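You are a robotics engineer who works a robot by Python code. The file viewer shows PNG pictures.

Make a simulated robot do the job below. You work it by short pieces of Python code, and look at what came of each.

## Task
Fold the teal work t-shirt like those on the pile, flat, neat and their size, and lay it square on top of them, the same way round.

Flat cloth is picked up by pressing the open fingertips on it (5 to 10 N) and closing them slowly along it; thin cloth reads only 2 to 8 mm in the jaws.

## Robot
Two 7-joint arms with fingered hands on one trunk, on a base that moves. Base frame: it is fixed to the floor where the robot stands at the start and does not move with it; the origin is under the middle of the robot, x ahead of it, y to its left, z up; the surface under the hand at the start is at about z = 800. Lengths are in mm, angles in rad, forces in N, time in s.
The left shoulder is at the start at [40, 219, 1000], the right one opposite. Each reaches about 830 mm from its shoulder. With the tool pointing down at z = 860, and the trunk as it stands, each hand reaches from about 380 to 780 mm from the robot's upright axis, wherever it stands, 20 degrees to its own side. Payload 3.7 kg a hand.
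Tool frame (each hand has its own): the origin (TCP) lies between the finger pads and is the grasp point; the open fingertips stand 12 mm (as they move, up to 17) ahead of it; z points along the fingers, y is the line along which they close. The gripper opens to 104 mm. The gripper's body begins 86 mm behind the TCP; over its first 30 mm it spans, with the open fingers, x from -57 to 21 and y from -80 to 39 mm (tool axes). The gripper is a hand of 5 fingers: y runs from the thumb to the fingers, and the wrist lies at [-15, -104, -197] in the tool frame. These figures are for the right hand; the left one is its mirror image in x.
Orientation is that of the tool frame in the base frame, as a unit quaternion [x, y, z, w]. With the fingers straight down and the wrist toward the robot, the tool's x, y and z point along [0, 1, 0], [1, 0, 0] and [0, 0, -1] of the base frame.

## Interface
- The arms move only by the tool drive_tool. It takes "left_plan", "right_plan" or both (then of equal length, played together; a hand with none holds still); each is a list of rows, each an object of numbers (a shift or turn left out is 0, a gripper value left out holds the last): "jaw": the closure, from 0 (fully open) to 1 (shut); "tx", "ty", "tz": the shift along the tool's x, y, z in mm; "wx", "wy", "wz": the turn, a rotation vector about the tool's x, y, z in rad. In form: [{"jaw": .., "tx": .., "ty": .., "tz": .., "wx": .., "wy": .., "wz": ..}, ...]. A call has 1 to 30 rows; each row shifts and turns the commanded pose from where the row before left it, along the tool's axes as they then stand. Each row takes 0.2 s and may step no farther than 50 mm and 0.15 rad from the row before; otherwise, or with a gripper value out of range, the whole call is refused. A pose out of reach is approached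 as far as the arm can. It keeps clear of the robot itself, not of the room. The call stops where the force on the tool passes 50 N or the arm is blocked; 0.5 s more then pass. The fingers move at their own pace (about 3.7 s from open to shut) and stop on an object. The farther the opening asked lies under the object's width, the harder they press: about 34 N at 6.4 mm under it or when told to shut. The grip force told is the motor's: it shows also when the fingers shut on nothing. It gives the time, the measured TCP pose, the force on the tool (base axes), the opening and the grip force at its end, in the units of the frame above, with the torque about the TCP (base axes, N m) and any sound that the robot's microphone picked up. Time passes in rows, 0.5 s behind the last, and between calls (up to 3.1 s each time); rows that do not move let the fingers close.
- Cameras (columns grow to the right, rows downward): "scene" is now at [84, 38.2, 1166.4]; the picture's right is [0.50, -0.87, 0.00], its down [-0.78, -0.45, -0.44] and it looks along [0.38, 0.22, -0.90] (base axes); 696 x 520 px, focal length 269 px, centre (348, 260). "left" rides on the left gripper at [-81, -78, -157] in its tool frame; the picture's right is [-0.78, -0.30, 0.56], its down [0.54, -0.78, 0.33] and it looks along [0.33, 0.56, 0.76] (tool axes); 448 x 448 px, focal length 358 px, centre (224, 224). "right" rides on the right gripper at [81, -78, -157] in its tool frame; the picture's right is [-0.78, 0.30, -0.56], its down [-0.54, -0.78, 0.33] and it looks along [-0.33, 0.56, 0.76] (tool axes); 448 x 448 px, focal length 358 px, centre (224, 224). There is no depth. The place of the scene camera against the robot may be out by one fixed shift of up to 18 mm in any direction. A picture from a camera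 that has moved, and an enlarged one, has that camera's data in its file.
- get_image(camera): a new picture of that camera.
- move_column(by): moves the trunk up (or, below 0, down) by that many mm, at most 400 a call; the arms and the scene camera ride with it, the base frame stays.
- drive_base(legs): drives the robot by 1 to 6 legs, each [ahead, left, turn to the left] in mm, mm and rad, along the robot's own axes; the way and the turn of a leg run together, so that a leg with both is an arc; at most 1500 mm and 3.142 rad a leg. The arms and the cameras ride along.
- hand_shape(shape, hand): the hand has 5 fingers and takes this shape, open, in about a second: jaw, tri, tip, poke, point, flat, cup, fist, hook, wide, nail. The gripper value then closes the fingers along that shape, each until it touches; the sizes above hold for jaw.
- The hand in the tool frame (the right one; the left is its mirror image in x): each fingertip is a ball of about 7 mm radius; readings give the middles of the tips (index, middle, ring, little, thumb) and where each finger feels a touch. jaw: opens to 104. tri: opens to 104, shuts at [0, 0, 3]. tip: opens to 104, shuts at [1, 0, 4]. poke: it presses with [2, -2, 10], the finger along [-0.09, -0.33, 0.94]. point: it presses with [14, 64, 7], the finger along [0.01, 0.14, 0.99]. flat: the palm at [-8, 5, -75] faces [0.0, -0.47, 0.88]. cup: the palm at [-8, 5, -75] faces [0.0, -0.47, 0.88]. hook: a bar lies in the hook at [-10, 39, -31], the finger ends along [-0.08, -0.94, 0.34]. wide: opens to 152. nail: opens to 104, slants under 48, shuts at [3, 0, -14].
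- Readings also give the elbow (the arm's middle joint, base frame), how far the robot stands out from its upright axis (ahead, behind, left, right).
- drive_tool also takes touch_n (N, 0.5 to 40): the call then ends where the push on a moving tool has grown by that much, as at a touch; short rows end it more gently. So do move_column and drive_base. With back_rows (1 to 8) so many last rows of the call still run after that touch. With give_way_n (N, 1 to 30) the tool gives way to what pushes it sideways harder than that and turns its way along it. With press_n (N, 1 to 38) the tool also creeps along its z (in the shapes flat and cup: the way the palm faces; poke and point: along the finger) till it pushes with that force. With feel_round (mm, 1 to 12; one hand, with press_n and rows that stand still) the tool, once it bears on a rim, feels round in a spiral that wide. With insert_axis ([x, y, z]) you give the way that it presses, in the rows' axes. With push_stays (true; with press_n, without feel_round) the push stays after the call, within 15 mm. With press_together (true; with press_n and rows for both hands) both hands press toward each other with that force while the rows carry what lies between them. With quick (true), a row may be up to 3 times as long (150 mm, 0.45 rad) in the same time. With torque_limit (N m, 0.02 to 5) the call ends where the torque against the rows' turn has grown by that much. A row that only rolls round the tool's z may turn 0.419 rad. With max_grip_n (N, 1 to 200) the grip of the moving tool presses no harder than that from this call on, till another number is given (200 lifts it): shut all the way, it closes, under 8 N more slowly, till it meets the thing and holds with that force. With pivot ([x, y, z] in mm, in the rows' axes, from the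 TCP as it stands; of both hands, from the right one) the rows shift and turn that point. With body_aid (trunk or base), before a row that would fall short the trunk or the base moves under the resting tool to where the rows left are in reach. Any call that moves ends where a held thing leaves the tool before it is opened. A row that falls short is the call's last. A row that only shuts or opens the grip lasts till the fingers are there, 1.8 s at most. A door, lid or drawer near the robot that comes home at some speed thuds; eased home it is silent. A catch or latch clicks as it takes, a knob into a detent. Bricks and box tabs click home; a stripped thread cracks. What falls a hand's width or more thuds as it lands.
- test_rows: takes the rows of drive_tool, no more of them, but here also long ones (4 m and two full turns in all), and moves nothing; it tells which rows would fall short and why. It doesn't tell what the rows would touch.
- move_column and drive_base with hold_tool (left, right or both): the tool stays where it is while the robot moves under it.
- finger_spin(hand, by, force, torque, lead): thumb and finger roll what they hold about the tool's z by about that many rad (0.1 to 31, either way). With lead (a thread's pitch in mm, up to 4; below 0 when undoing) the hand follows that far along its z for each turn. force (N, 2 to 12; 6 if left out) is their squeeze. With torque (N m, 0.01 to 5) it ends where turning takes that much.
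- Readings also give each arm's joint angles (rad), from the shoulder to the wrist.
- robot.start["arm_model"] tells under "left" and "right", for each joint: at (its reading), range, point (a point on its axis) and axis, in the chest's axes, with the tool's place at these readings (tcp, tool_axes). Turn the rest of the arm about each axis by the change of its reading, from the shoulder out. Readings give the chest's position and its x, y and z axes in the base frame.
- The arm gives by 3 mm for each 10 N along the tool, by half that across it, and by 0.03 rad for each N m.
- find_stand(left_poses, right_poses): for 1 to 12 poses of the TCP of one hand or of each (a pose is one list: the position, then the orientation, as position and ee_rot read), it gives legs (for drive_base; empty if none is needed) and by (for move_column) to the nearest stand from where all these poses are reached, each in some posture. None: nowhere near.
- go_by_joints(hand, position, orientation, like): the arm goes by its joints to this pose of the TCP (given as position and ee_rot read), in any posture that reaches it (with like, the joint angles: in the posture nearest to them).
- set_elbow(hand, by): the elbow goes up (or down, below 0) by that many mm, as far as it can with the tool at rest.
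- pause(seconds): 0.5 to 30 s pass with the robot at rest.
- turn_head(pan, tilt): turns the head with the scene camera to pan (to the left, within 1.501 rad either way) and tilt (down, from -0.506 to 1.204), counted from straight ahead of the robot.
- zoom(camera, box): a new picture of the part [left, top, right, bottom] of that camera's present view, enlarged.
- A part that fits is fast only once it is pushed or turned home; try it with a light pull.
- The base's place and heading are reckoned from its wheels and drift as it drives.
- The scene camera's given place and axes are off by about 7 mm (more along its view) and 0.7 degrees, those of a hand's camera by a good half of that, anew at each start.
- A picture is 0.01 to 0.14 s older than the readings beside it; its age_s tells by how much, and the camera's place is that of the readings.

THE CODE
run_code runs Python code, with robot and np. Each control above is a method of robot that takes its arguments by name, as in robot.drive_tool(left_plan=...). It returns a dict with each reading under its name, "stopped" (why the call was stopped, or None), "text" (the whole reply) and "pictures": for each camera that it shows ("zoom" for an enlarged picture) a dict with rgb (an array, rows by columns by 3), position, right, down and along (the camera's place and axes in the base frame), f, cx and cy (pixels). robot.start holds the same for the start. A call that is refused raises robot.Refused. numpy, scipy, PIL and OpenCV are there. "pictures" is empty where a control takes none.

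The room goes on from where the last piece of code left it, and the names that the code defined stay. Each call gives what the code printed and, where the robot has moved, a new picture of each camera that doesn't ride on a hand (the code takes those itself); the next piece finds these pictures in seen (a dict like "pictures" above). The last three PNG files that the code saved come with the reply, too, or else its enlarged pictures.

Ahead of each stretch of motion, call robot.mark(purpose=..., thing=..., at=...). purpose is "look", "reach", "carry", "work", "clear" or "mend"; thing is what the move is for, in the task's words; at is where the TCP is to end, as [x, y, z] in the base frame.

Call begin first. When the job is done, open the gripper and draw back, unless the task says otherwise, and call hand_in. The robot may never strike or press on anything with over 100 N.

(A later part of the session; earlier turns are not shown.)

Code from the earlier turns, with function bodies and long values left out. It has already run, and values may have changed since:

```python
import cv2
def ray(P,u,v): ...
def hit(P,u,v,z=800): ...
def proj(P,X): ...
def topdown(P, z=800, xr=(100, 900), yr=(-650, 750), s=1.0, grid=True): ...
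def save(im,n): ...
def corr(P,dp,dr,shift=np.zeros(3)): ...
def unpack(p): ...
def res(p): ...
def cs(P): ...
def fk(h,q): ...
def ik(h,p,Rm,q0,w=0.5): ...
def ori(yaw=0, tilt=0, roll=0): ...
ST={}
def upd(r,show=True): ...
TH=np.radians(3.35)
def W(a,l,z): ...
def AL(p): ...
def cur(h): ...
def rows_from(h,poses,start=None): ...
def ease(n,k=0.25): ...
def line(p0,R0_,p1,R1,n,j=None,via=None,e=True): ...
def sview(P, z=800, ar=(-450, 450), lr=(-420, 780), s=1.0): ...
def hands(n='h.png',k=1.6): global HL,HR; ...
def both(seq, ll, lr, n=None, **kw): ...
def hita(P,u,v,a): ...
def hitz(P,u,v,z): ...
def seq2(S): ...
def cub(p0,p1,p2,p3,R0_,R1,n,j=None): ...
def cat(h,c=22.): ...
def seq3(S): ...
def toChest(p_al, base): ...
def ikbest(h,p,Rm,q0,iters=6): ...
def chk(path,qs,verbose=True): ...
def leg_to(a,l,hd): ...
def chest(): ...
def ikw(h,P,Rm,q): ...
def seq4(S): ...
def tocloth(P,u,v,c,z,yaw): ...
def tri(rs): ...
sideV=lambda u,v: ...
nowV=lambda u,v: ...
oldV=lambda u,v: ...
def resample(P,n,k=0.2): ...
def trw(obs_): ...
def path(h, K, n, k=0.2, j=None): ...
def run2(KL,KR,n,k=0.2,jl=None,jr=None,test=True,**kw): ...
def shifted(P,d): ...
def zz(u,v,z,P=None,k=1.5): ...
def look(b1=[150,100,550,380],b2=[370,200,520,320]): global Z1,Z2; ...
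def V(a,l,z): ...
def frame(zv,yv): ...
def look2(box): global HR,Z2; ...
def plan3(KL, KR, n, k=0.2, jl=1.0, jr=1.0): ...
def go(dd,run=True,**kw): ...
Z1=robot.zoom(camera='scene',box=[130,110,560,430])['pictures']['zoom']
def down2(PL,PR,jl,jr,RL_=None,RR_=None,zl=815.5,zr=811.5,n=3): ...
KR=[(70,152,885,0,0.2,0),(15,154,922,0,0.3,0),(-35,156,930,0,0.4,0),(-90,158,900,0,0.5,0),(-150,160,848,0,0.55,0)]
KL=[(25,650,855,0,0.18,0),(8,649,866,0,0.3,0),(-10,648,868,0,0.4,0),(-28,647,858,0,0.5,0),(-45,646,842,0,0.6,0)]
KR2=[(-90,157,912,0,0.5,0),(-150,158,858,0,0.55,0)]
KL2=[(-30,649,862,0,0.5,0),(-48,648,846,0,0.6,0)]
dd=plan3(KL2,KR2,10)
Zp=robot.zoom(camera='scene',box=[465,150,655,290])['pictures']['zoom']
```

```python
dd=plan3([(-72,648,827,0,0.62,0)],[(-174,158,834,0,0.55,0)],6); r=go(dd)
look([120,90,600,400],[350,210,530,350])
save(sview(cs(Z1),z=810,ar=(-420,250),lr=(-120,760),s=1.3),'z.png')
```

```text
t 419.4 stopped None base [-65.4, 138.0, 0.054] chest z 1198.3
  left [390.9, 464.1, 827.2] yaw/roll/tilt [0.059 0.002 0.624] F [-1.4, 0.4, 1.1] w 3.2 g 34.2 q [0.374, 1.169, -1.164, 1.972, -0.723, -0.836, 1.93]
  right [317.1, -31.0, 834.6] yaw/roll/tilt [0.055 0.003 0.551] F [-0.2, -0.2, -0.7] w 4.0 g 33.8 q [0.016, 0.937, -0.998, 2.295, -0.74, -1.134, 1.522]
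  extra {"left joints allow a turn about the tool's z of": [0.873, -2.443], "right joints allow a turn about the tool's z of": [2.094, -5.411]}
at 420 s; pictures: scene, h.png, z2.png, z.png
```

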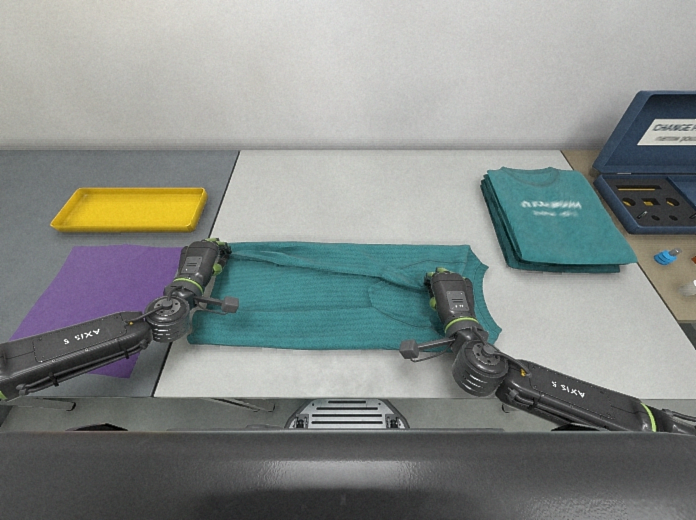

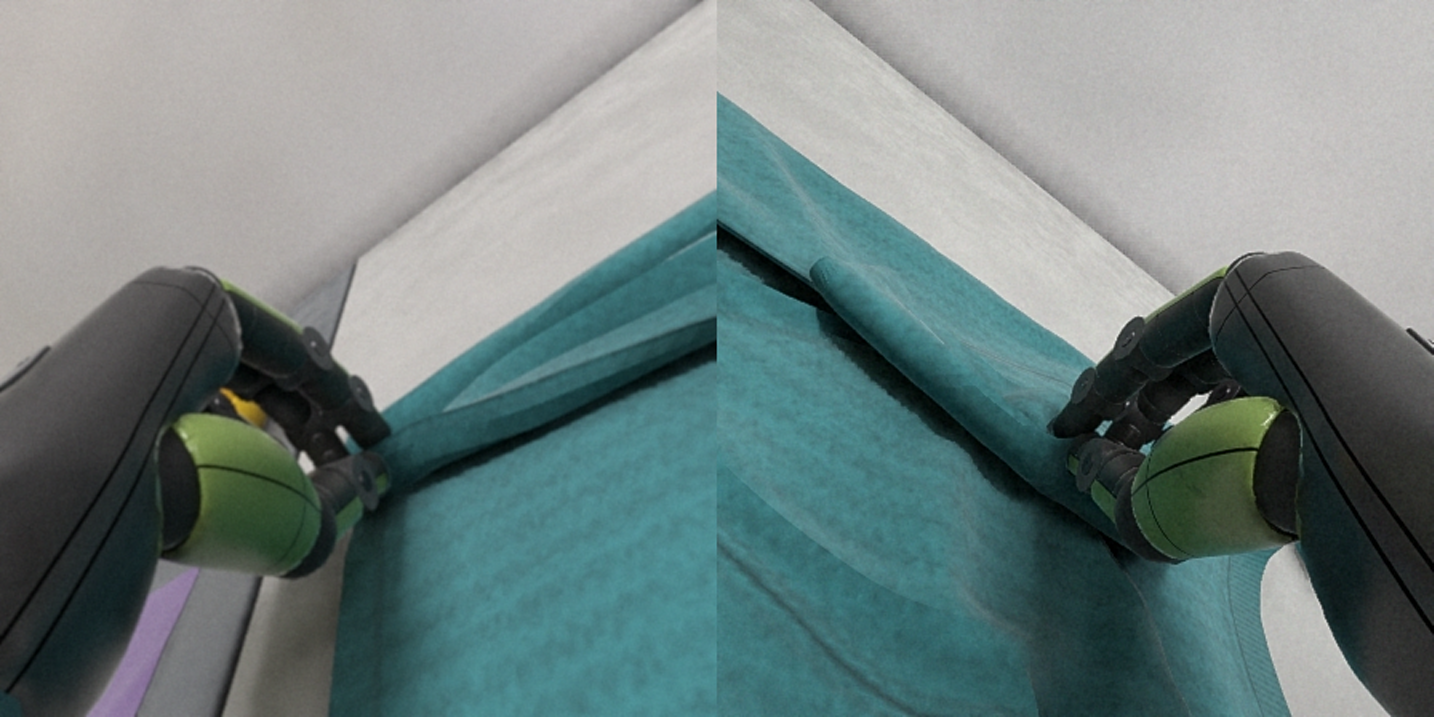

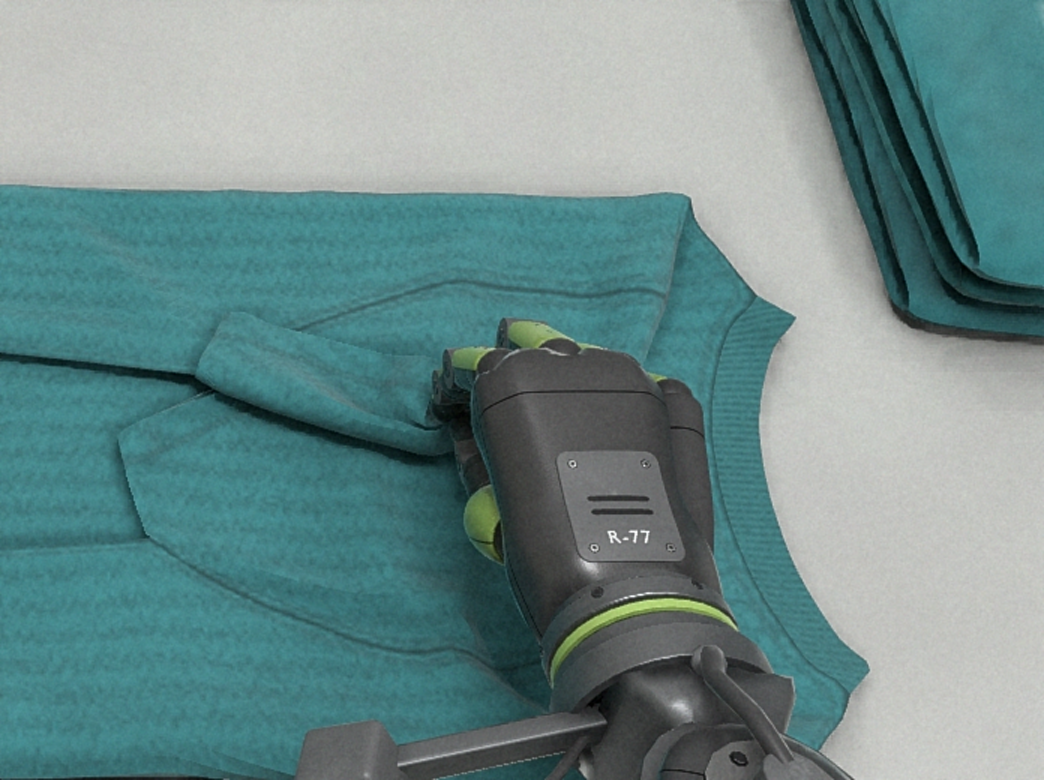

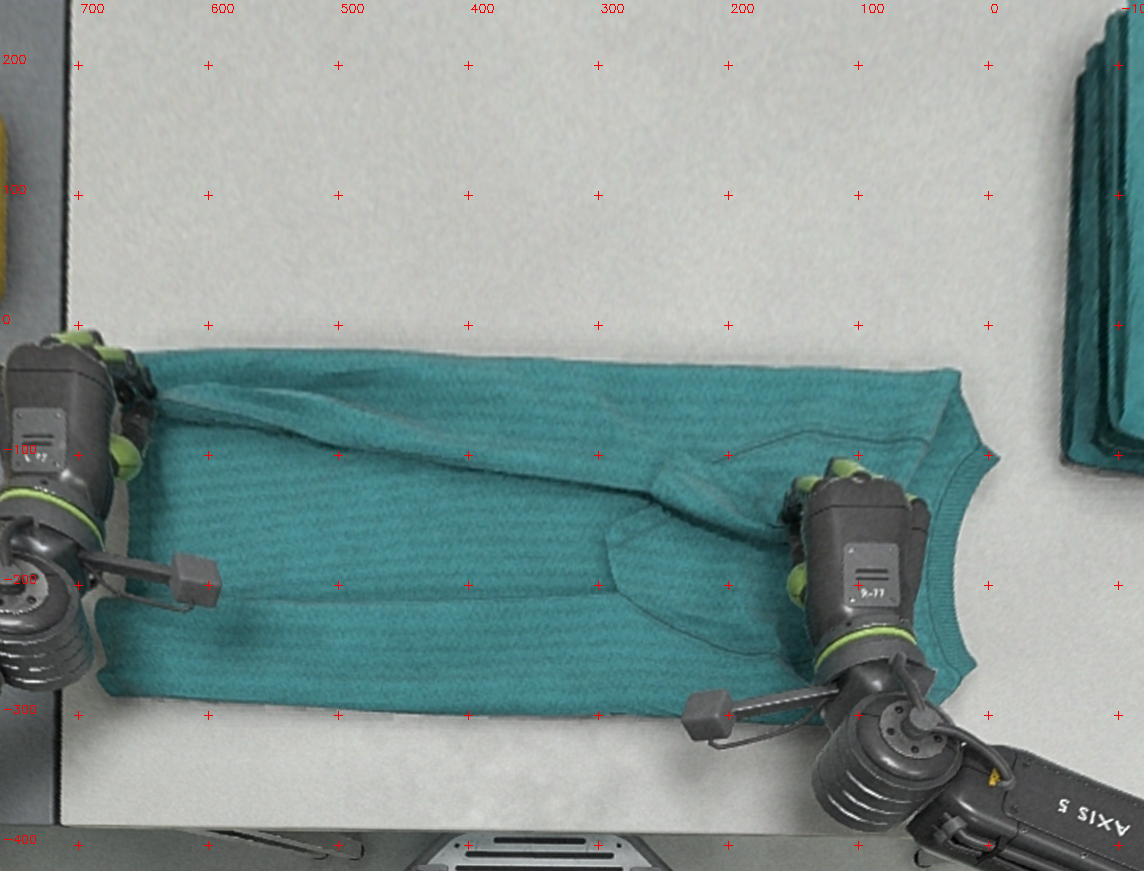

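```python
robot.mark(purpose='clear',thing='second side of the teal t-shirt',at=list(W(-195,158,865)))
js=[0.94,0.88,0.82,0.77,0.72,0.70,0.70,0.70,0.70,0.70]
Ls=[];Rs=[]
da=[0,0,-1,-3,-6,-11,-17,-23,-28,-30]; dz=[0,1,3,5,8,12,17,23,28,30]; tl=np.linspace(0,1,10)
for j,x,z,t in zip(js,da,dz,tl):
    Ls.append((W(-72+x,648,827+z),ori(TH,0.62-0.35*t**2,0),j)); Rs.append((W(-174+x*0.8,158,834+z),ori(TH,0.55-0.35*t**2,0),j))
r=go(dict(left_plan=rows_from('left',Ls),right_plan=rows_from('right',Rs)))
look([120,90,600,400],[350,210,530,350])
save(sview(cs(Z1),z=810,ar=(-420,250),lr=(-120,760),s=1.3),'z.png')
```

```text
t 422.5 stopped None base [-65.4, 138.0, 0.054] chest z 1196.9
  left [359.9, 462.6, 856.6] yaw/roll/tilt [ 0.058 -0.002  0.264] F [-0.7, 0.2, 0.7] w 31.0 g 0.1 q [0.613, 1.311, -1.189, 2.171, 0.096, -0.855, 1.415]
  right [293.2, -32.1, 864.0] yaw/roll/tilt [ 0.065 -0.007  0.204] F [-0.4, -0.2, -0.5] w 31.7 g 0.1 q [0.227, 0.983, -0.934, 2.499, -0.068, -1.393, 1.232]
  extra {"left joints allow a turn about the tool's z of": [0.524, -1.92], "right joints allow a turn about the tool's z of": [1.396, -5.236]}
at 423 s; pictures: scene, h.png, z2.png, z.png
```

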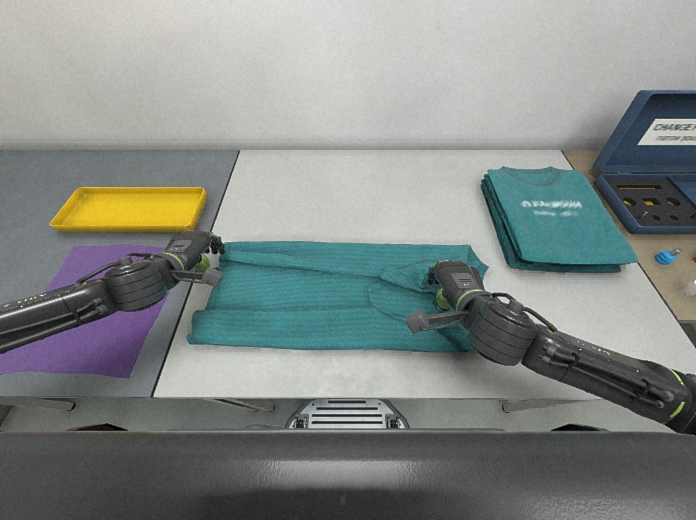

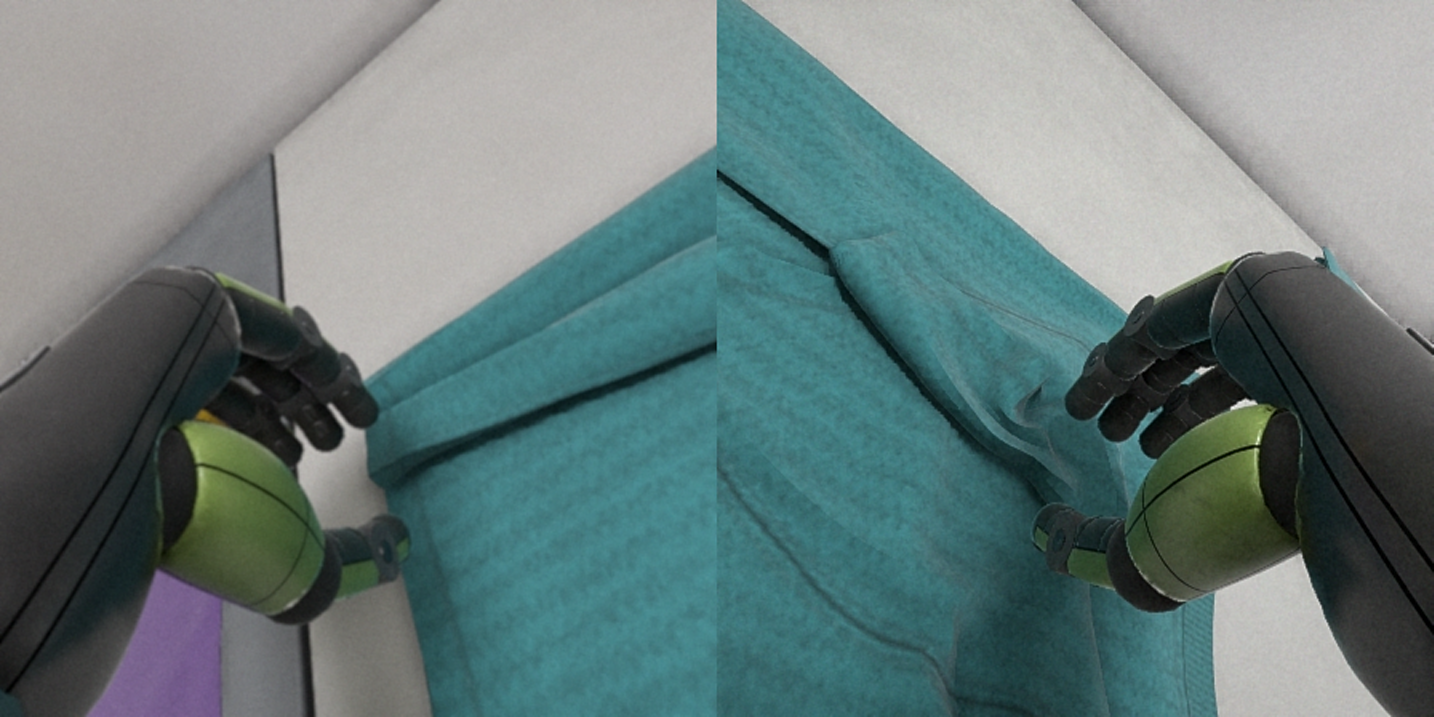

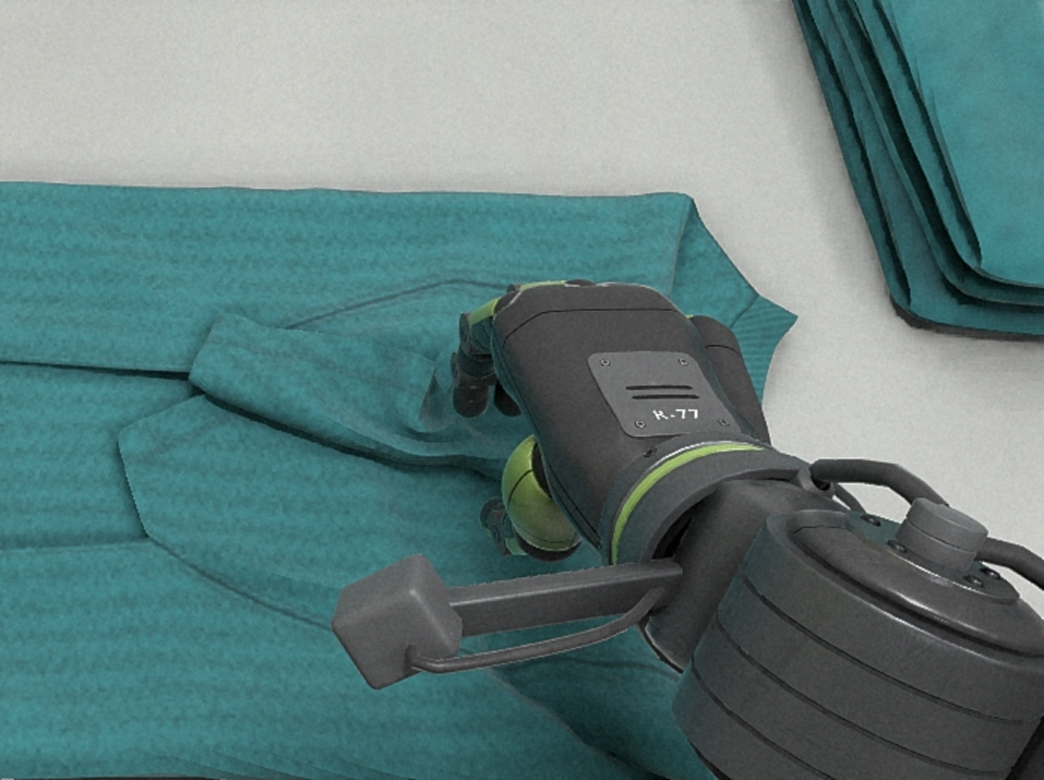

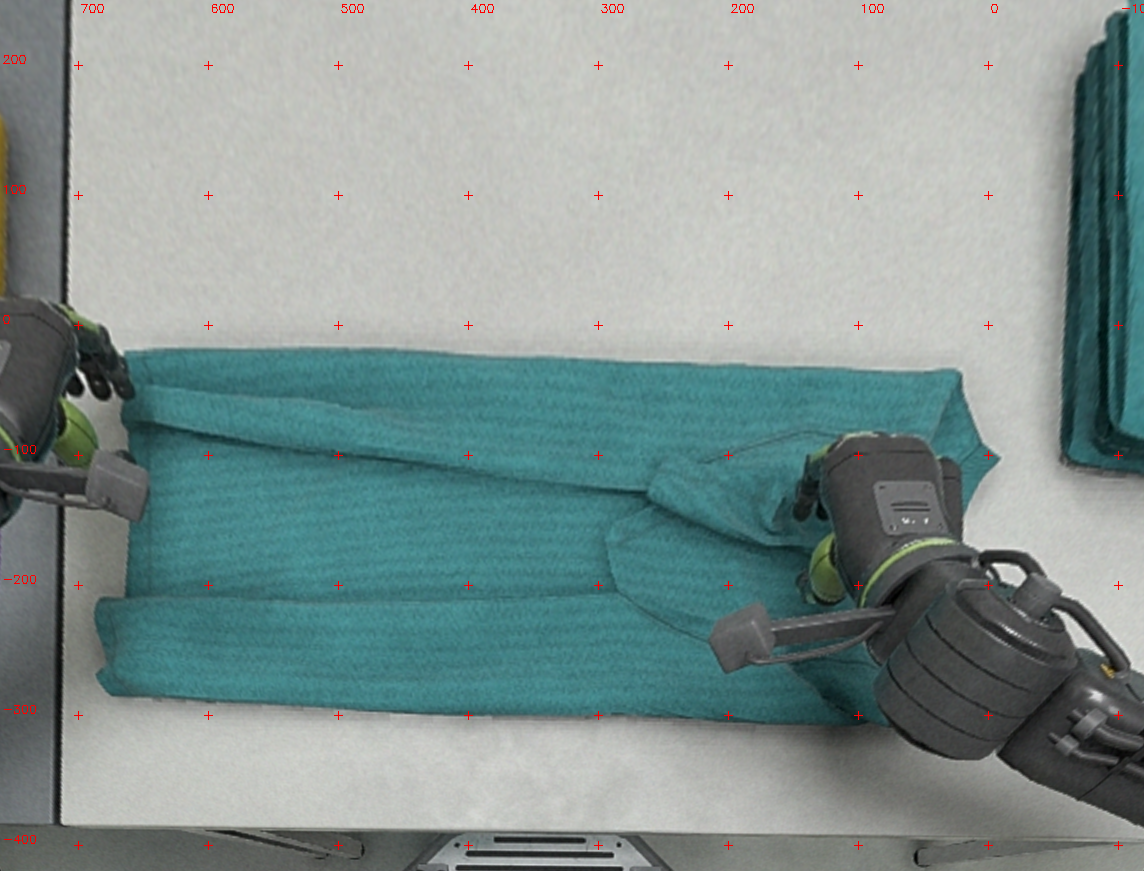

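```python
ZR=robot.zoom(camera='right',box=[40,110,340,410])['pictures']['zoom']
ZL=robot.zoom(camera='left',box=[200,120,448,368])['pictures']['zoom']
save(cv2.resize(np.clip(np.hstack([ZL['rgb'],ZR['rgb']]).astype(float)*1.4,0,255).astype(np.uint8),None,fx=1.8,fy=1.8,interpolation=cv2.INTER_CUBIC),'h.png')
save(sview(ZR,z=818,ar=(-240,-20),lr=(40,320),s=3.5),'z.png')
save(sview(ZL,z=815,ar=(-160,20),lr=(440,700),s=3.5),'z2.png')
```

```text
at 423 s; pictures: h.png, z.png, z2.png
```

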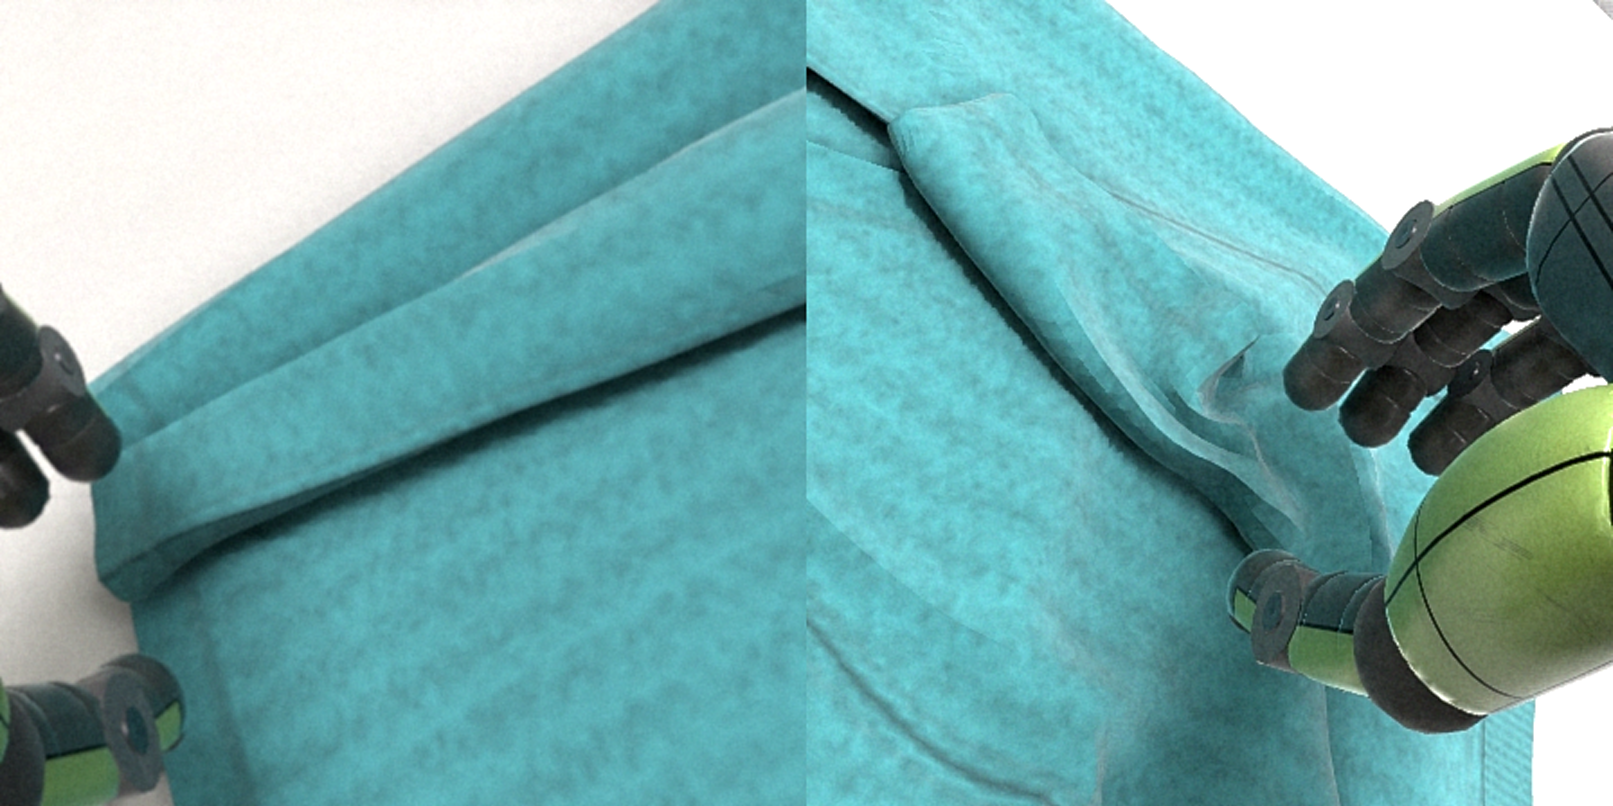

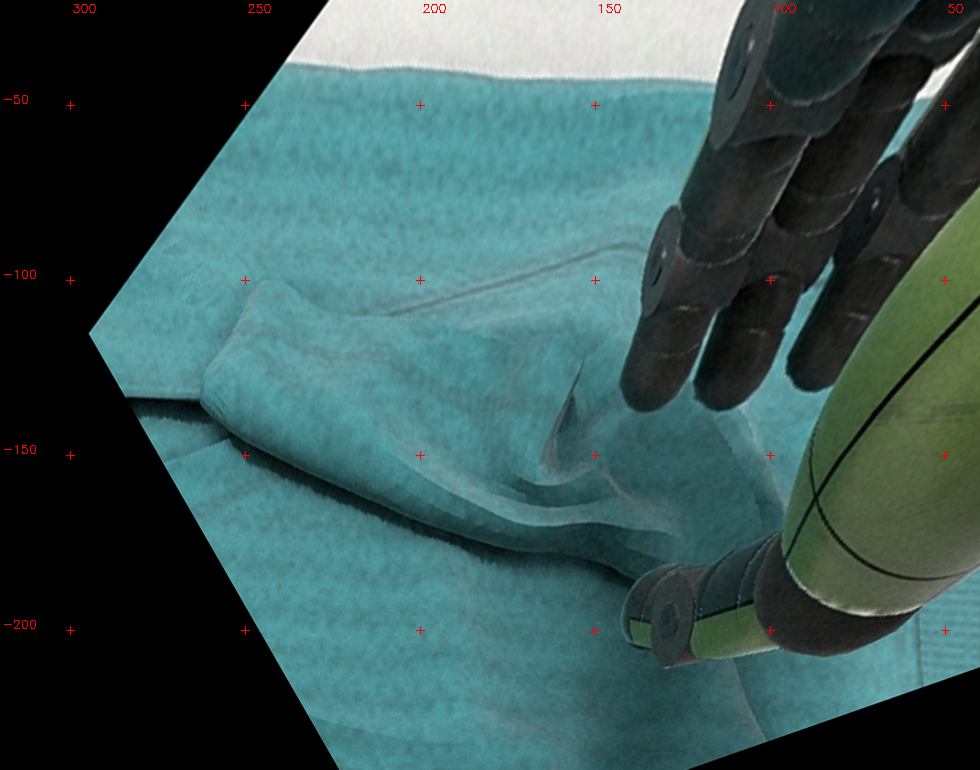

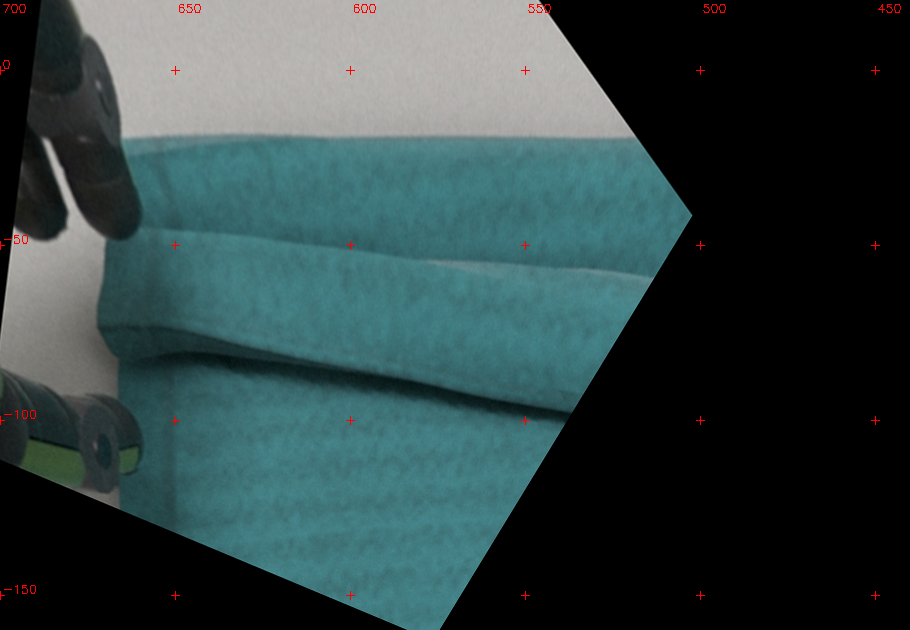

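```python
robot.mark(purpose='work',thing='curled cuff and side seam of the teal t-shirt',at=list(W(-250,215,835)))
KL=[(-70,635,858,0,0.12,0),(-42,622,843,0,0.0,0),(-42,620,826,0,0,0),(-56,620,822,0,0,0),(-90,623,821.5,0,0,0),(-125,626,821,0,0,0),(-150,628,838,0,0,0)]
KR=[(-145,162,864,0,0.1,0),(-104,164,845,0,0,0),(-104,166,826,0,0,0),(-120,170,821.5,0,0,0),(-175,188,821.5,0,-0.05,0),(-230,206,821.5,0,-0.1,0),(-255,214,840,0,-0.15,0)]
n=26
js=np.r_[np.linspace(0.73,0.88,6),np.full(n-6,0.88)]
dd=plan3(KL,KR,n,jl=js,jr=js)
r=go(dd)
if r:
    look([120,90,600,400],[350,210,530,350])
    save(sview(cs(Z1),z=810,ar=(-420,250),lr=(-120,760),s=1.3),'z.png')
```

```text
t 428.3 stopped None base [-65.4, 138.0, 0.054] chest z 1197.8
  left [313.8, 440.8, 837.4] yaw/roll/tilt [ 0.058 -0.     0.006] F [-0.3, 0.1, 0.6] w 12.3 g 0.0 q [0.691, 1.283, -1.234, 2.222, 0.431, -1.007, 1.23]
  right [233.1, 20.0, 840.2] yaw/roll/tilt [ 0.055  0.    -0.154] F [0.0, -0.2, 0.0] w 8.6 g 0.5 q [0.342, 0.723, -0.995, 2.464, 0.237, -1.754, 1.182]
  extra {"left joints allow a turn about the tool's z of": [0.698, -1.92], "right joints allow a turn about the tool's z of": [0.349, -4.712]}
at 429 s; pictures: scene, h.png, z2.png, z.png
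```

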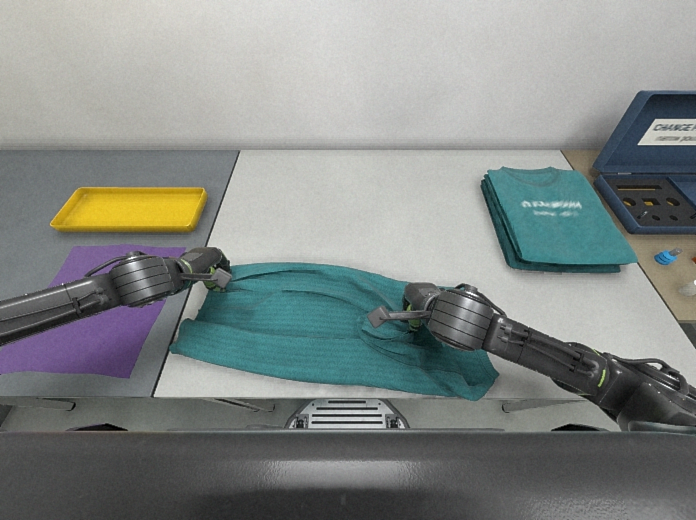

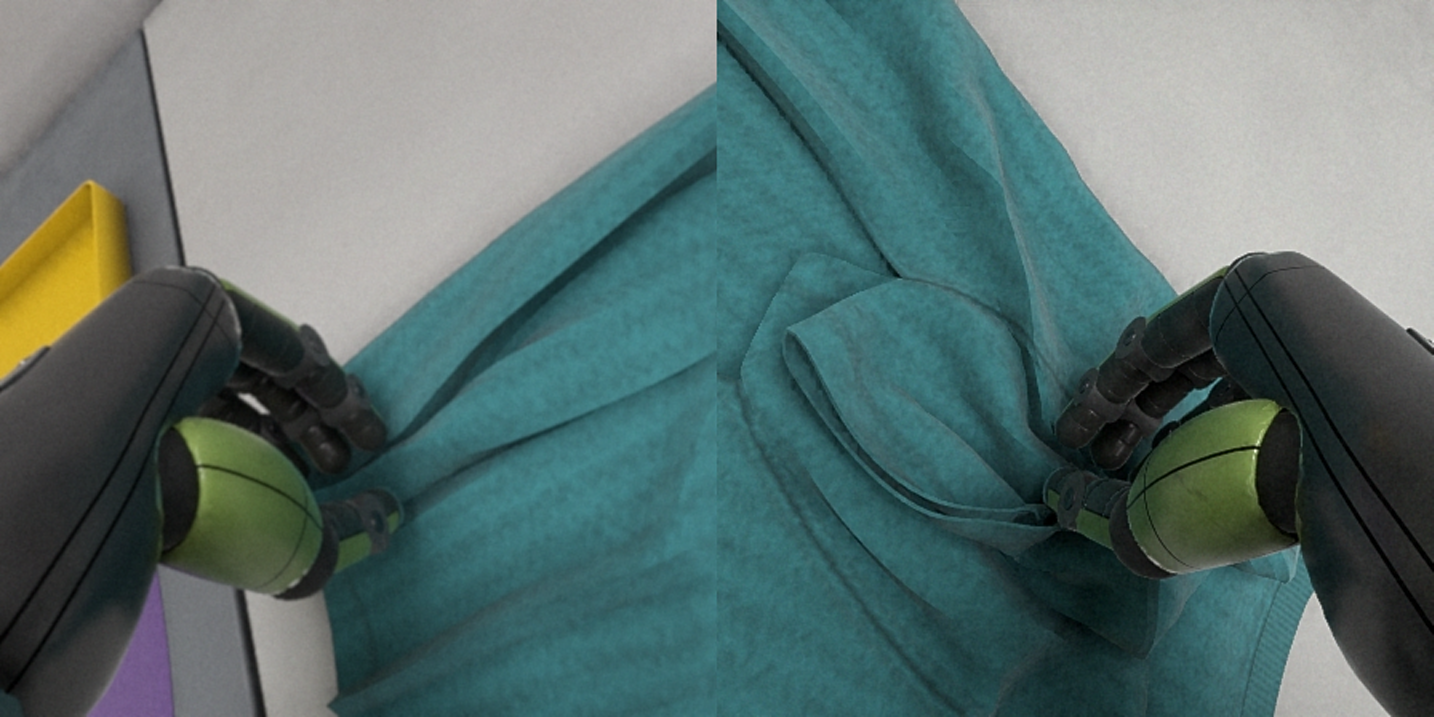

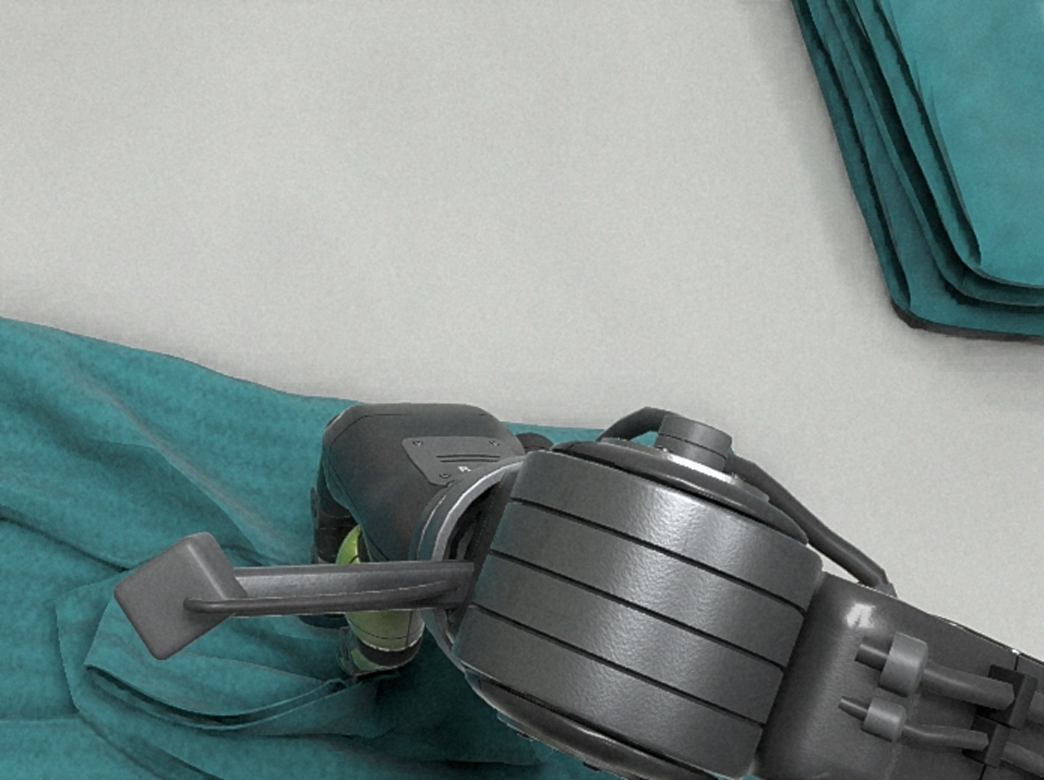

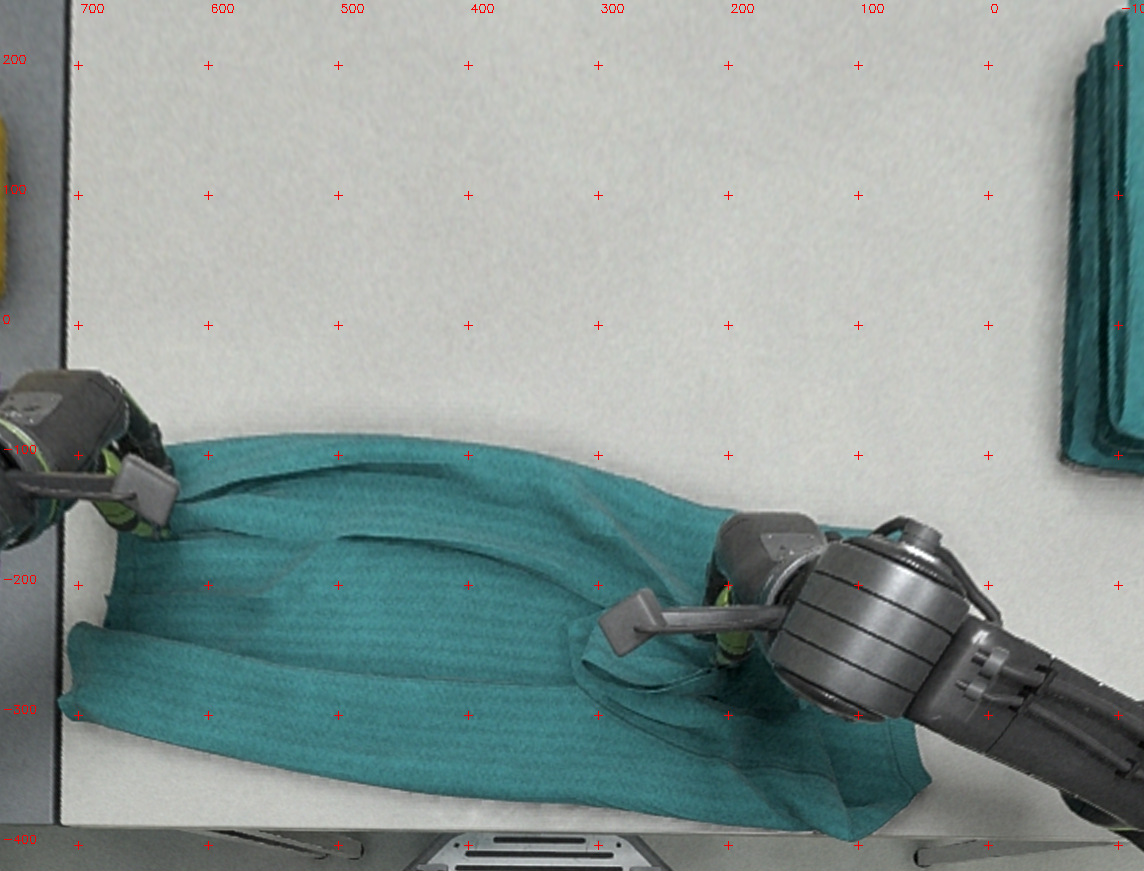

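```python
print(ST['right_fingertips'],ST.get('right_touch'))
ZR=robot.zoom(camera='right',box=[110,180,350,420])['pictures']['zoom']
ZL=robot.zoom(camera='left',box=[140,180,380,420])['pictures']['zoom']
save(cv2.resize(np.clip(np.hstack([ZL['rgb'],ZR['rgb']]).astype(float)*1.5,0,255).astype(np.uint8),None,fx=1.8,fy=1.8,interpolation=cv2.INTER_CUBIC),'h.png')
Za=robot.zoom(camera='scene',box=[160,240,350,400])['pictures']['zoom']
Zb=robot.zoom(camera='scene',box=[330,260,520,410])['pictures']['zoom']
save(cv2.resize(np.clip(Za['rgb']*1.3,0,255).astype(np.uint8),None,fx=1.7,fy=1.7,interpolation=cv2.INTER_CUBIC),'z.png')
save(cv2.resize(np.clip(Zb['rgb']*1.3,0,255).astype(np.uint8),None,fx=1.7,fy=1.7,interpolation=cv2.INTER_CUBIC),'z2.png')
```

```text
[[5.0, 11.1, 3.9], [-10.9, 12.1, 4.4], [-28.0, 6.4, -1.0], [-41.7, 8.8, -12.0], [0.4, -9.8, 2.7]] None
at 429 s; pictures: h.png, z.png, z2.png
```

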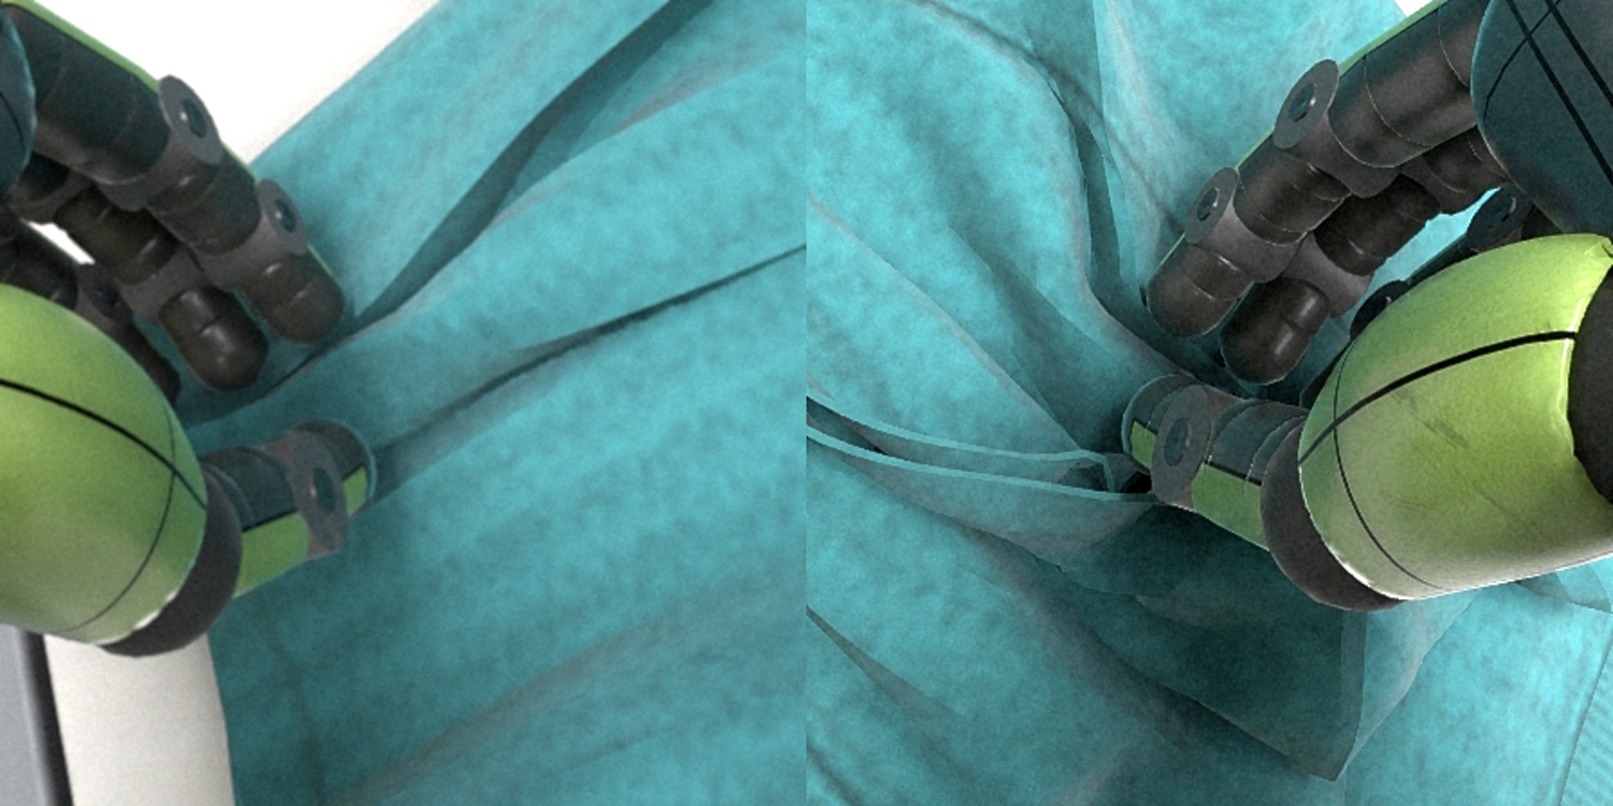

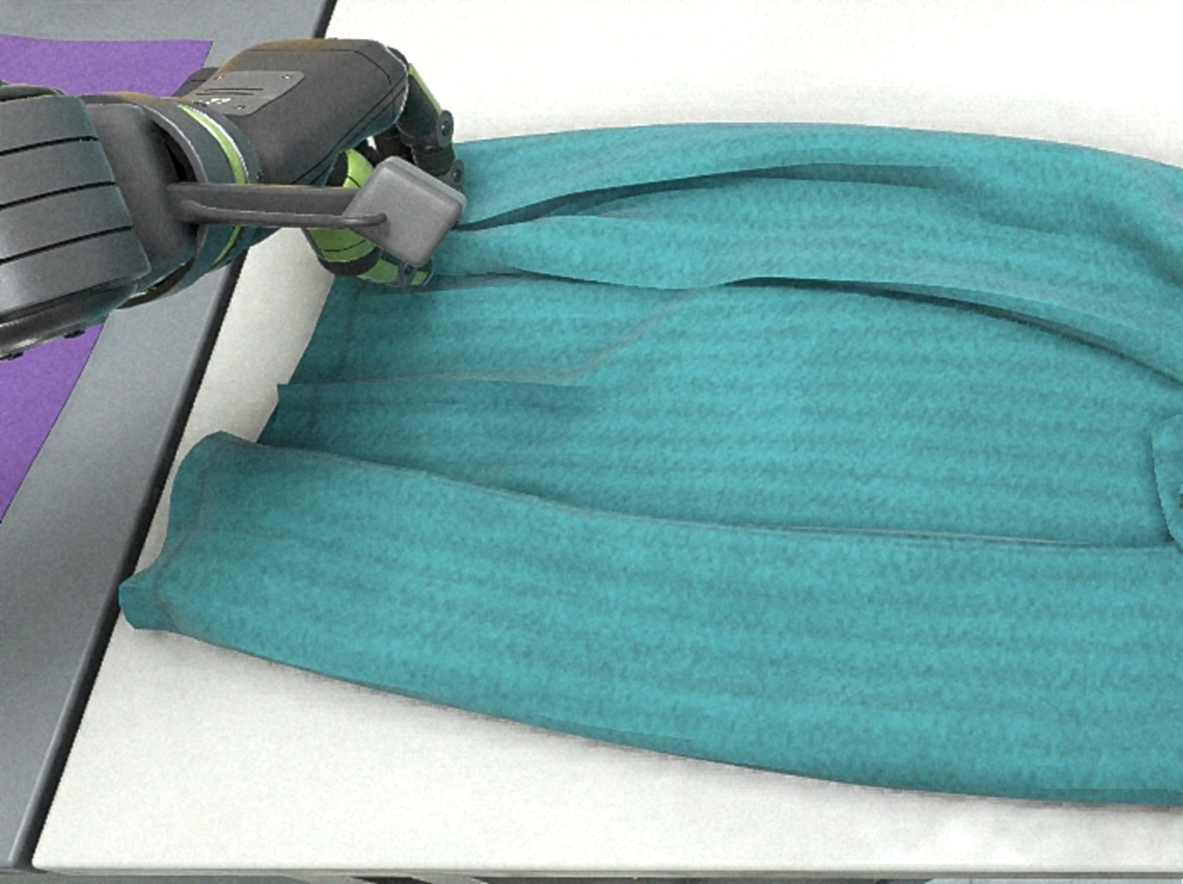

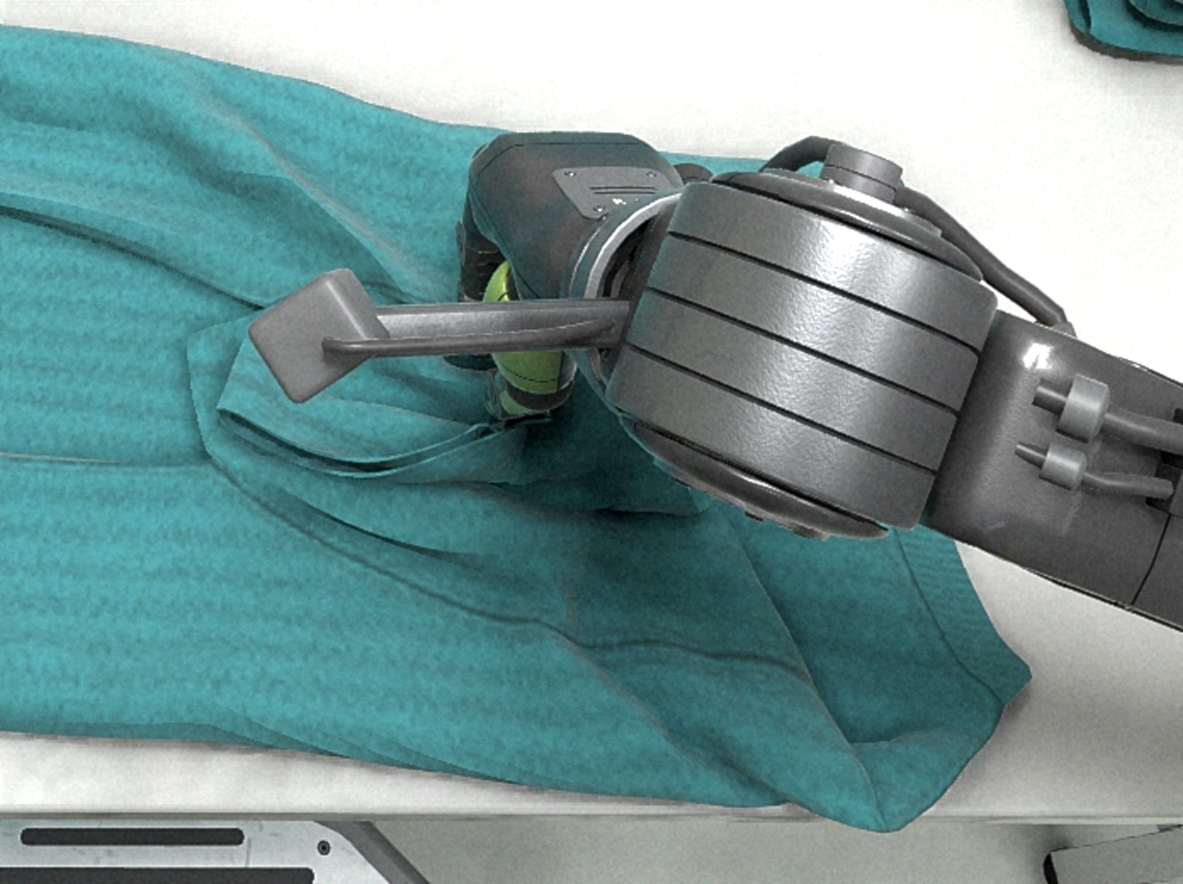

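```python
robot.mark(purpose='mend',thing='bunched teal t-shirt',at=list(W(-170,130,880)))
KL=[(-150,628,855,0,0,0),(-135,632,875,0,0,0),(-112,640,880,0,0,0)]
KR=[(-254,214,858,0,-0.15,0),(-230,195,888,0,-0.1,0),(-165,130,890,0,-0.05,0)]
n=10
js=np.r_[np.linspace(0.82,0.7,3),np.full(n-3,0.7)]
r=go(plan3(KL,KR,n,jl=js,jr=js))
if r:
    look([140,200,560,420],[350,250,530,410])
    save(sview(cs(Z1),z=810,ar=(-420,50),lr=(-60,760),s=1.5),'z.png')
```

```text
max step 19.7 0.021 right hand would fall short: row 3 (row 3: joint 4 at its end (1 is at the shoulder); short by 16.0 mm and 0.017 rad; another posture of the arm reaches the last pose; with body_aid the robot looks for a place from which the rows are in reach)
left fingertips at the last pose, as now bent (base frame): [[363.0, 448.0, 876.0], [362.0, 465.0, 876.0], [362.0, 482.0, 880.0], [363.0, 497.0, 892.0], [336.0, 453.0, 877.0]]
right fingertips at the last pose, as now bent (base frame): [[337.0, -53.0, 885.0], [338.0, -69.0, 885.0], [334.0, -86.0, 889.0], [338.0, -100.0, 901.0], [316.0, -59.0, 887.0]]
at 429 s; pictures: scene
```

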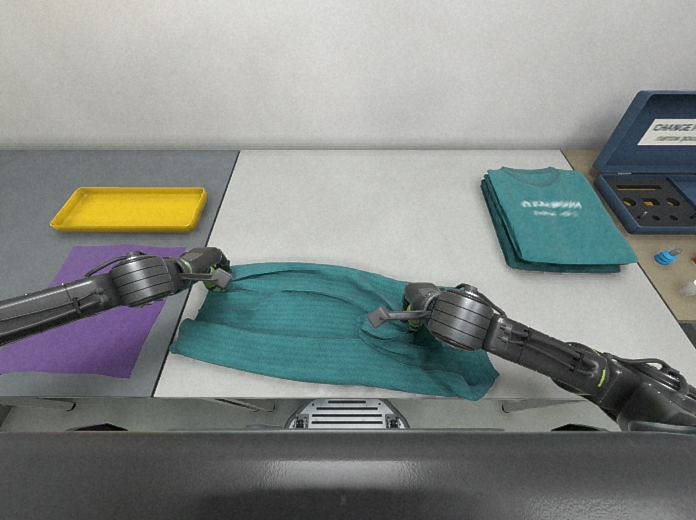

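```python
KR=[(-248,213,853,0,-0.27,0),(-212,192,872,0,-0.25,0),(-150,130,880,0,-0.1,0)]
js=np.r_[np.linspace(0.8,0.68,3),np.full(n-3,0.68)]
r=go(plan3(KL,KR,n,jl=js,jr=js))
if r:
    look([140,200,560,420],[350,250,530,410])
    save(sview(cs(Z1),z=810,ar=(-420,50),lr=(-60,760),s=1.5),'z.png')
```

```text
t 432.1 stopped None base [-65.4, 138.0, 0.054] chest z 1198.5
  left [350.3, 453.7, 879.7] yaw/roll/tilt [ 0.057 -0.003 -0.003] F [-0.6, 0.0, 0.6] w 31.8 g 0.0 q [0.85, 1.276, -1.203, 2.159, 0.658, -1.04, 1.077]
  right [341.6, -57.1, 879.7] yaw/roll/tilt [ 0.062  0.002 -0.098] F [0.0, -0.3, 0.0] w 33.4 g 0.1 q [0.436, 0.909, -0.688, 2.276, 0.569, -1.515, 0.935]
  extra {"left joints allow a turn about the tool's z of": [3.665, -2.094], "right joints allow a turn about the tool's z of": [1.745, -4.014]}
at 432 s; pictures: scene, h.png, z2.png, z.png
```

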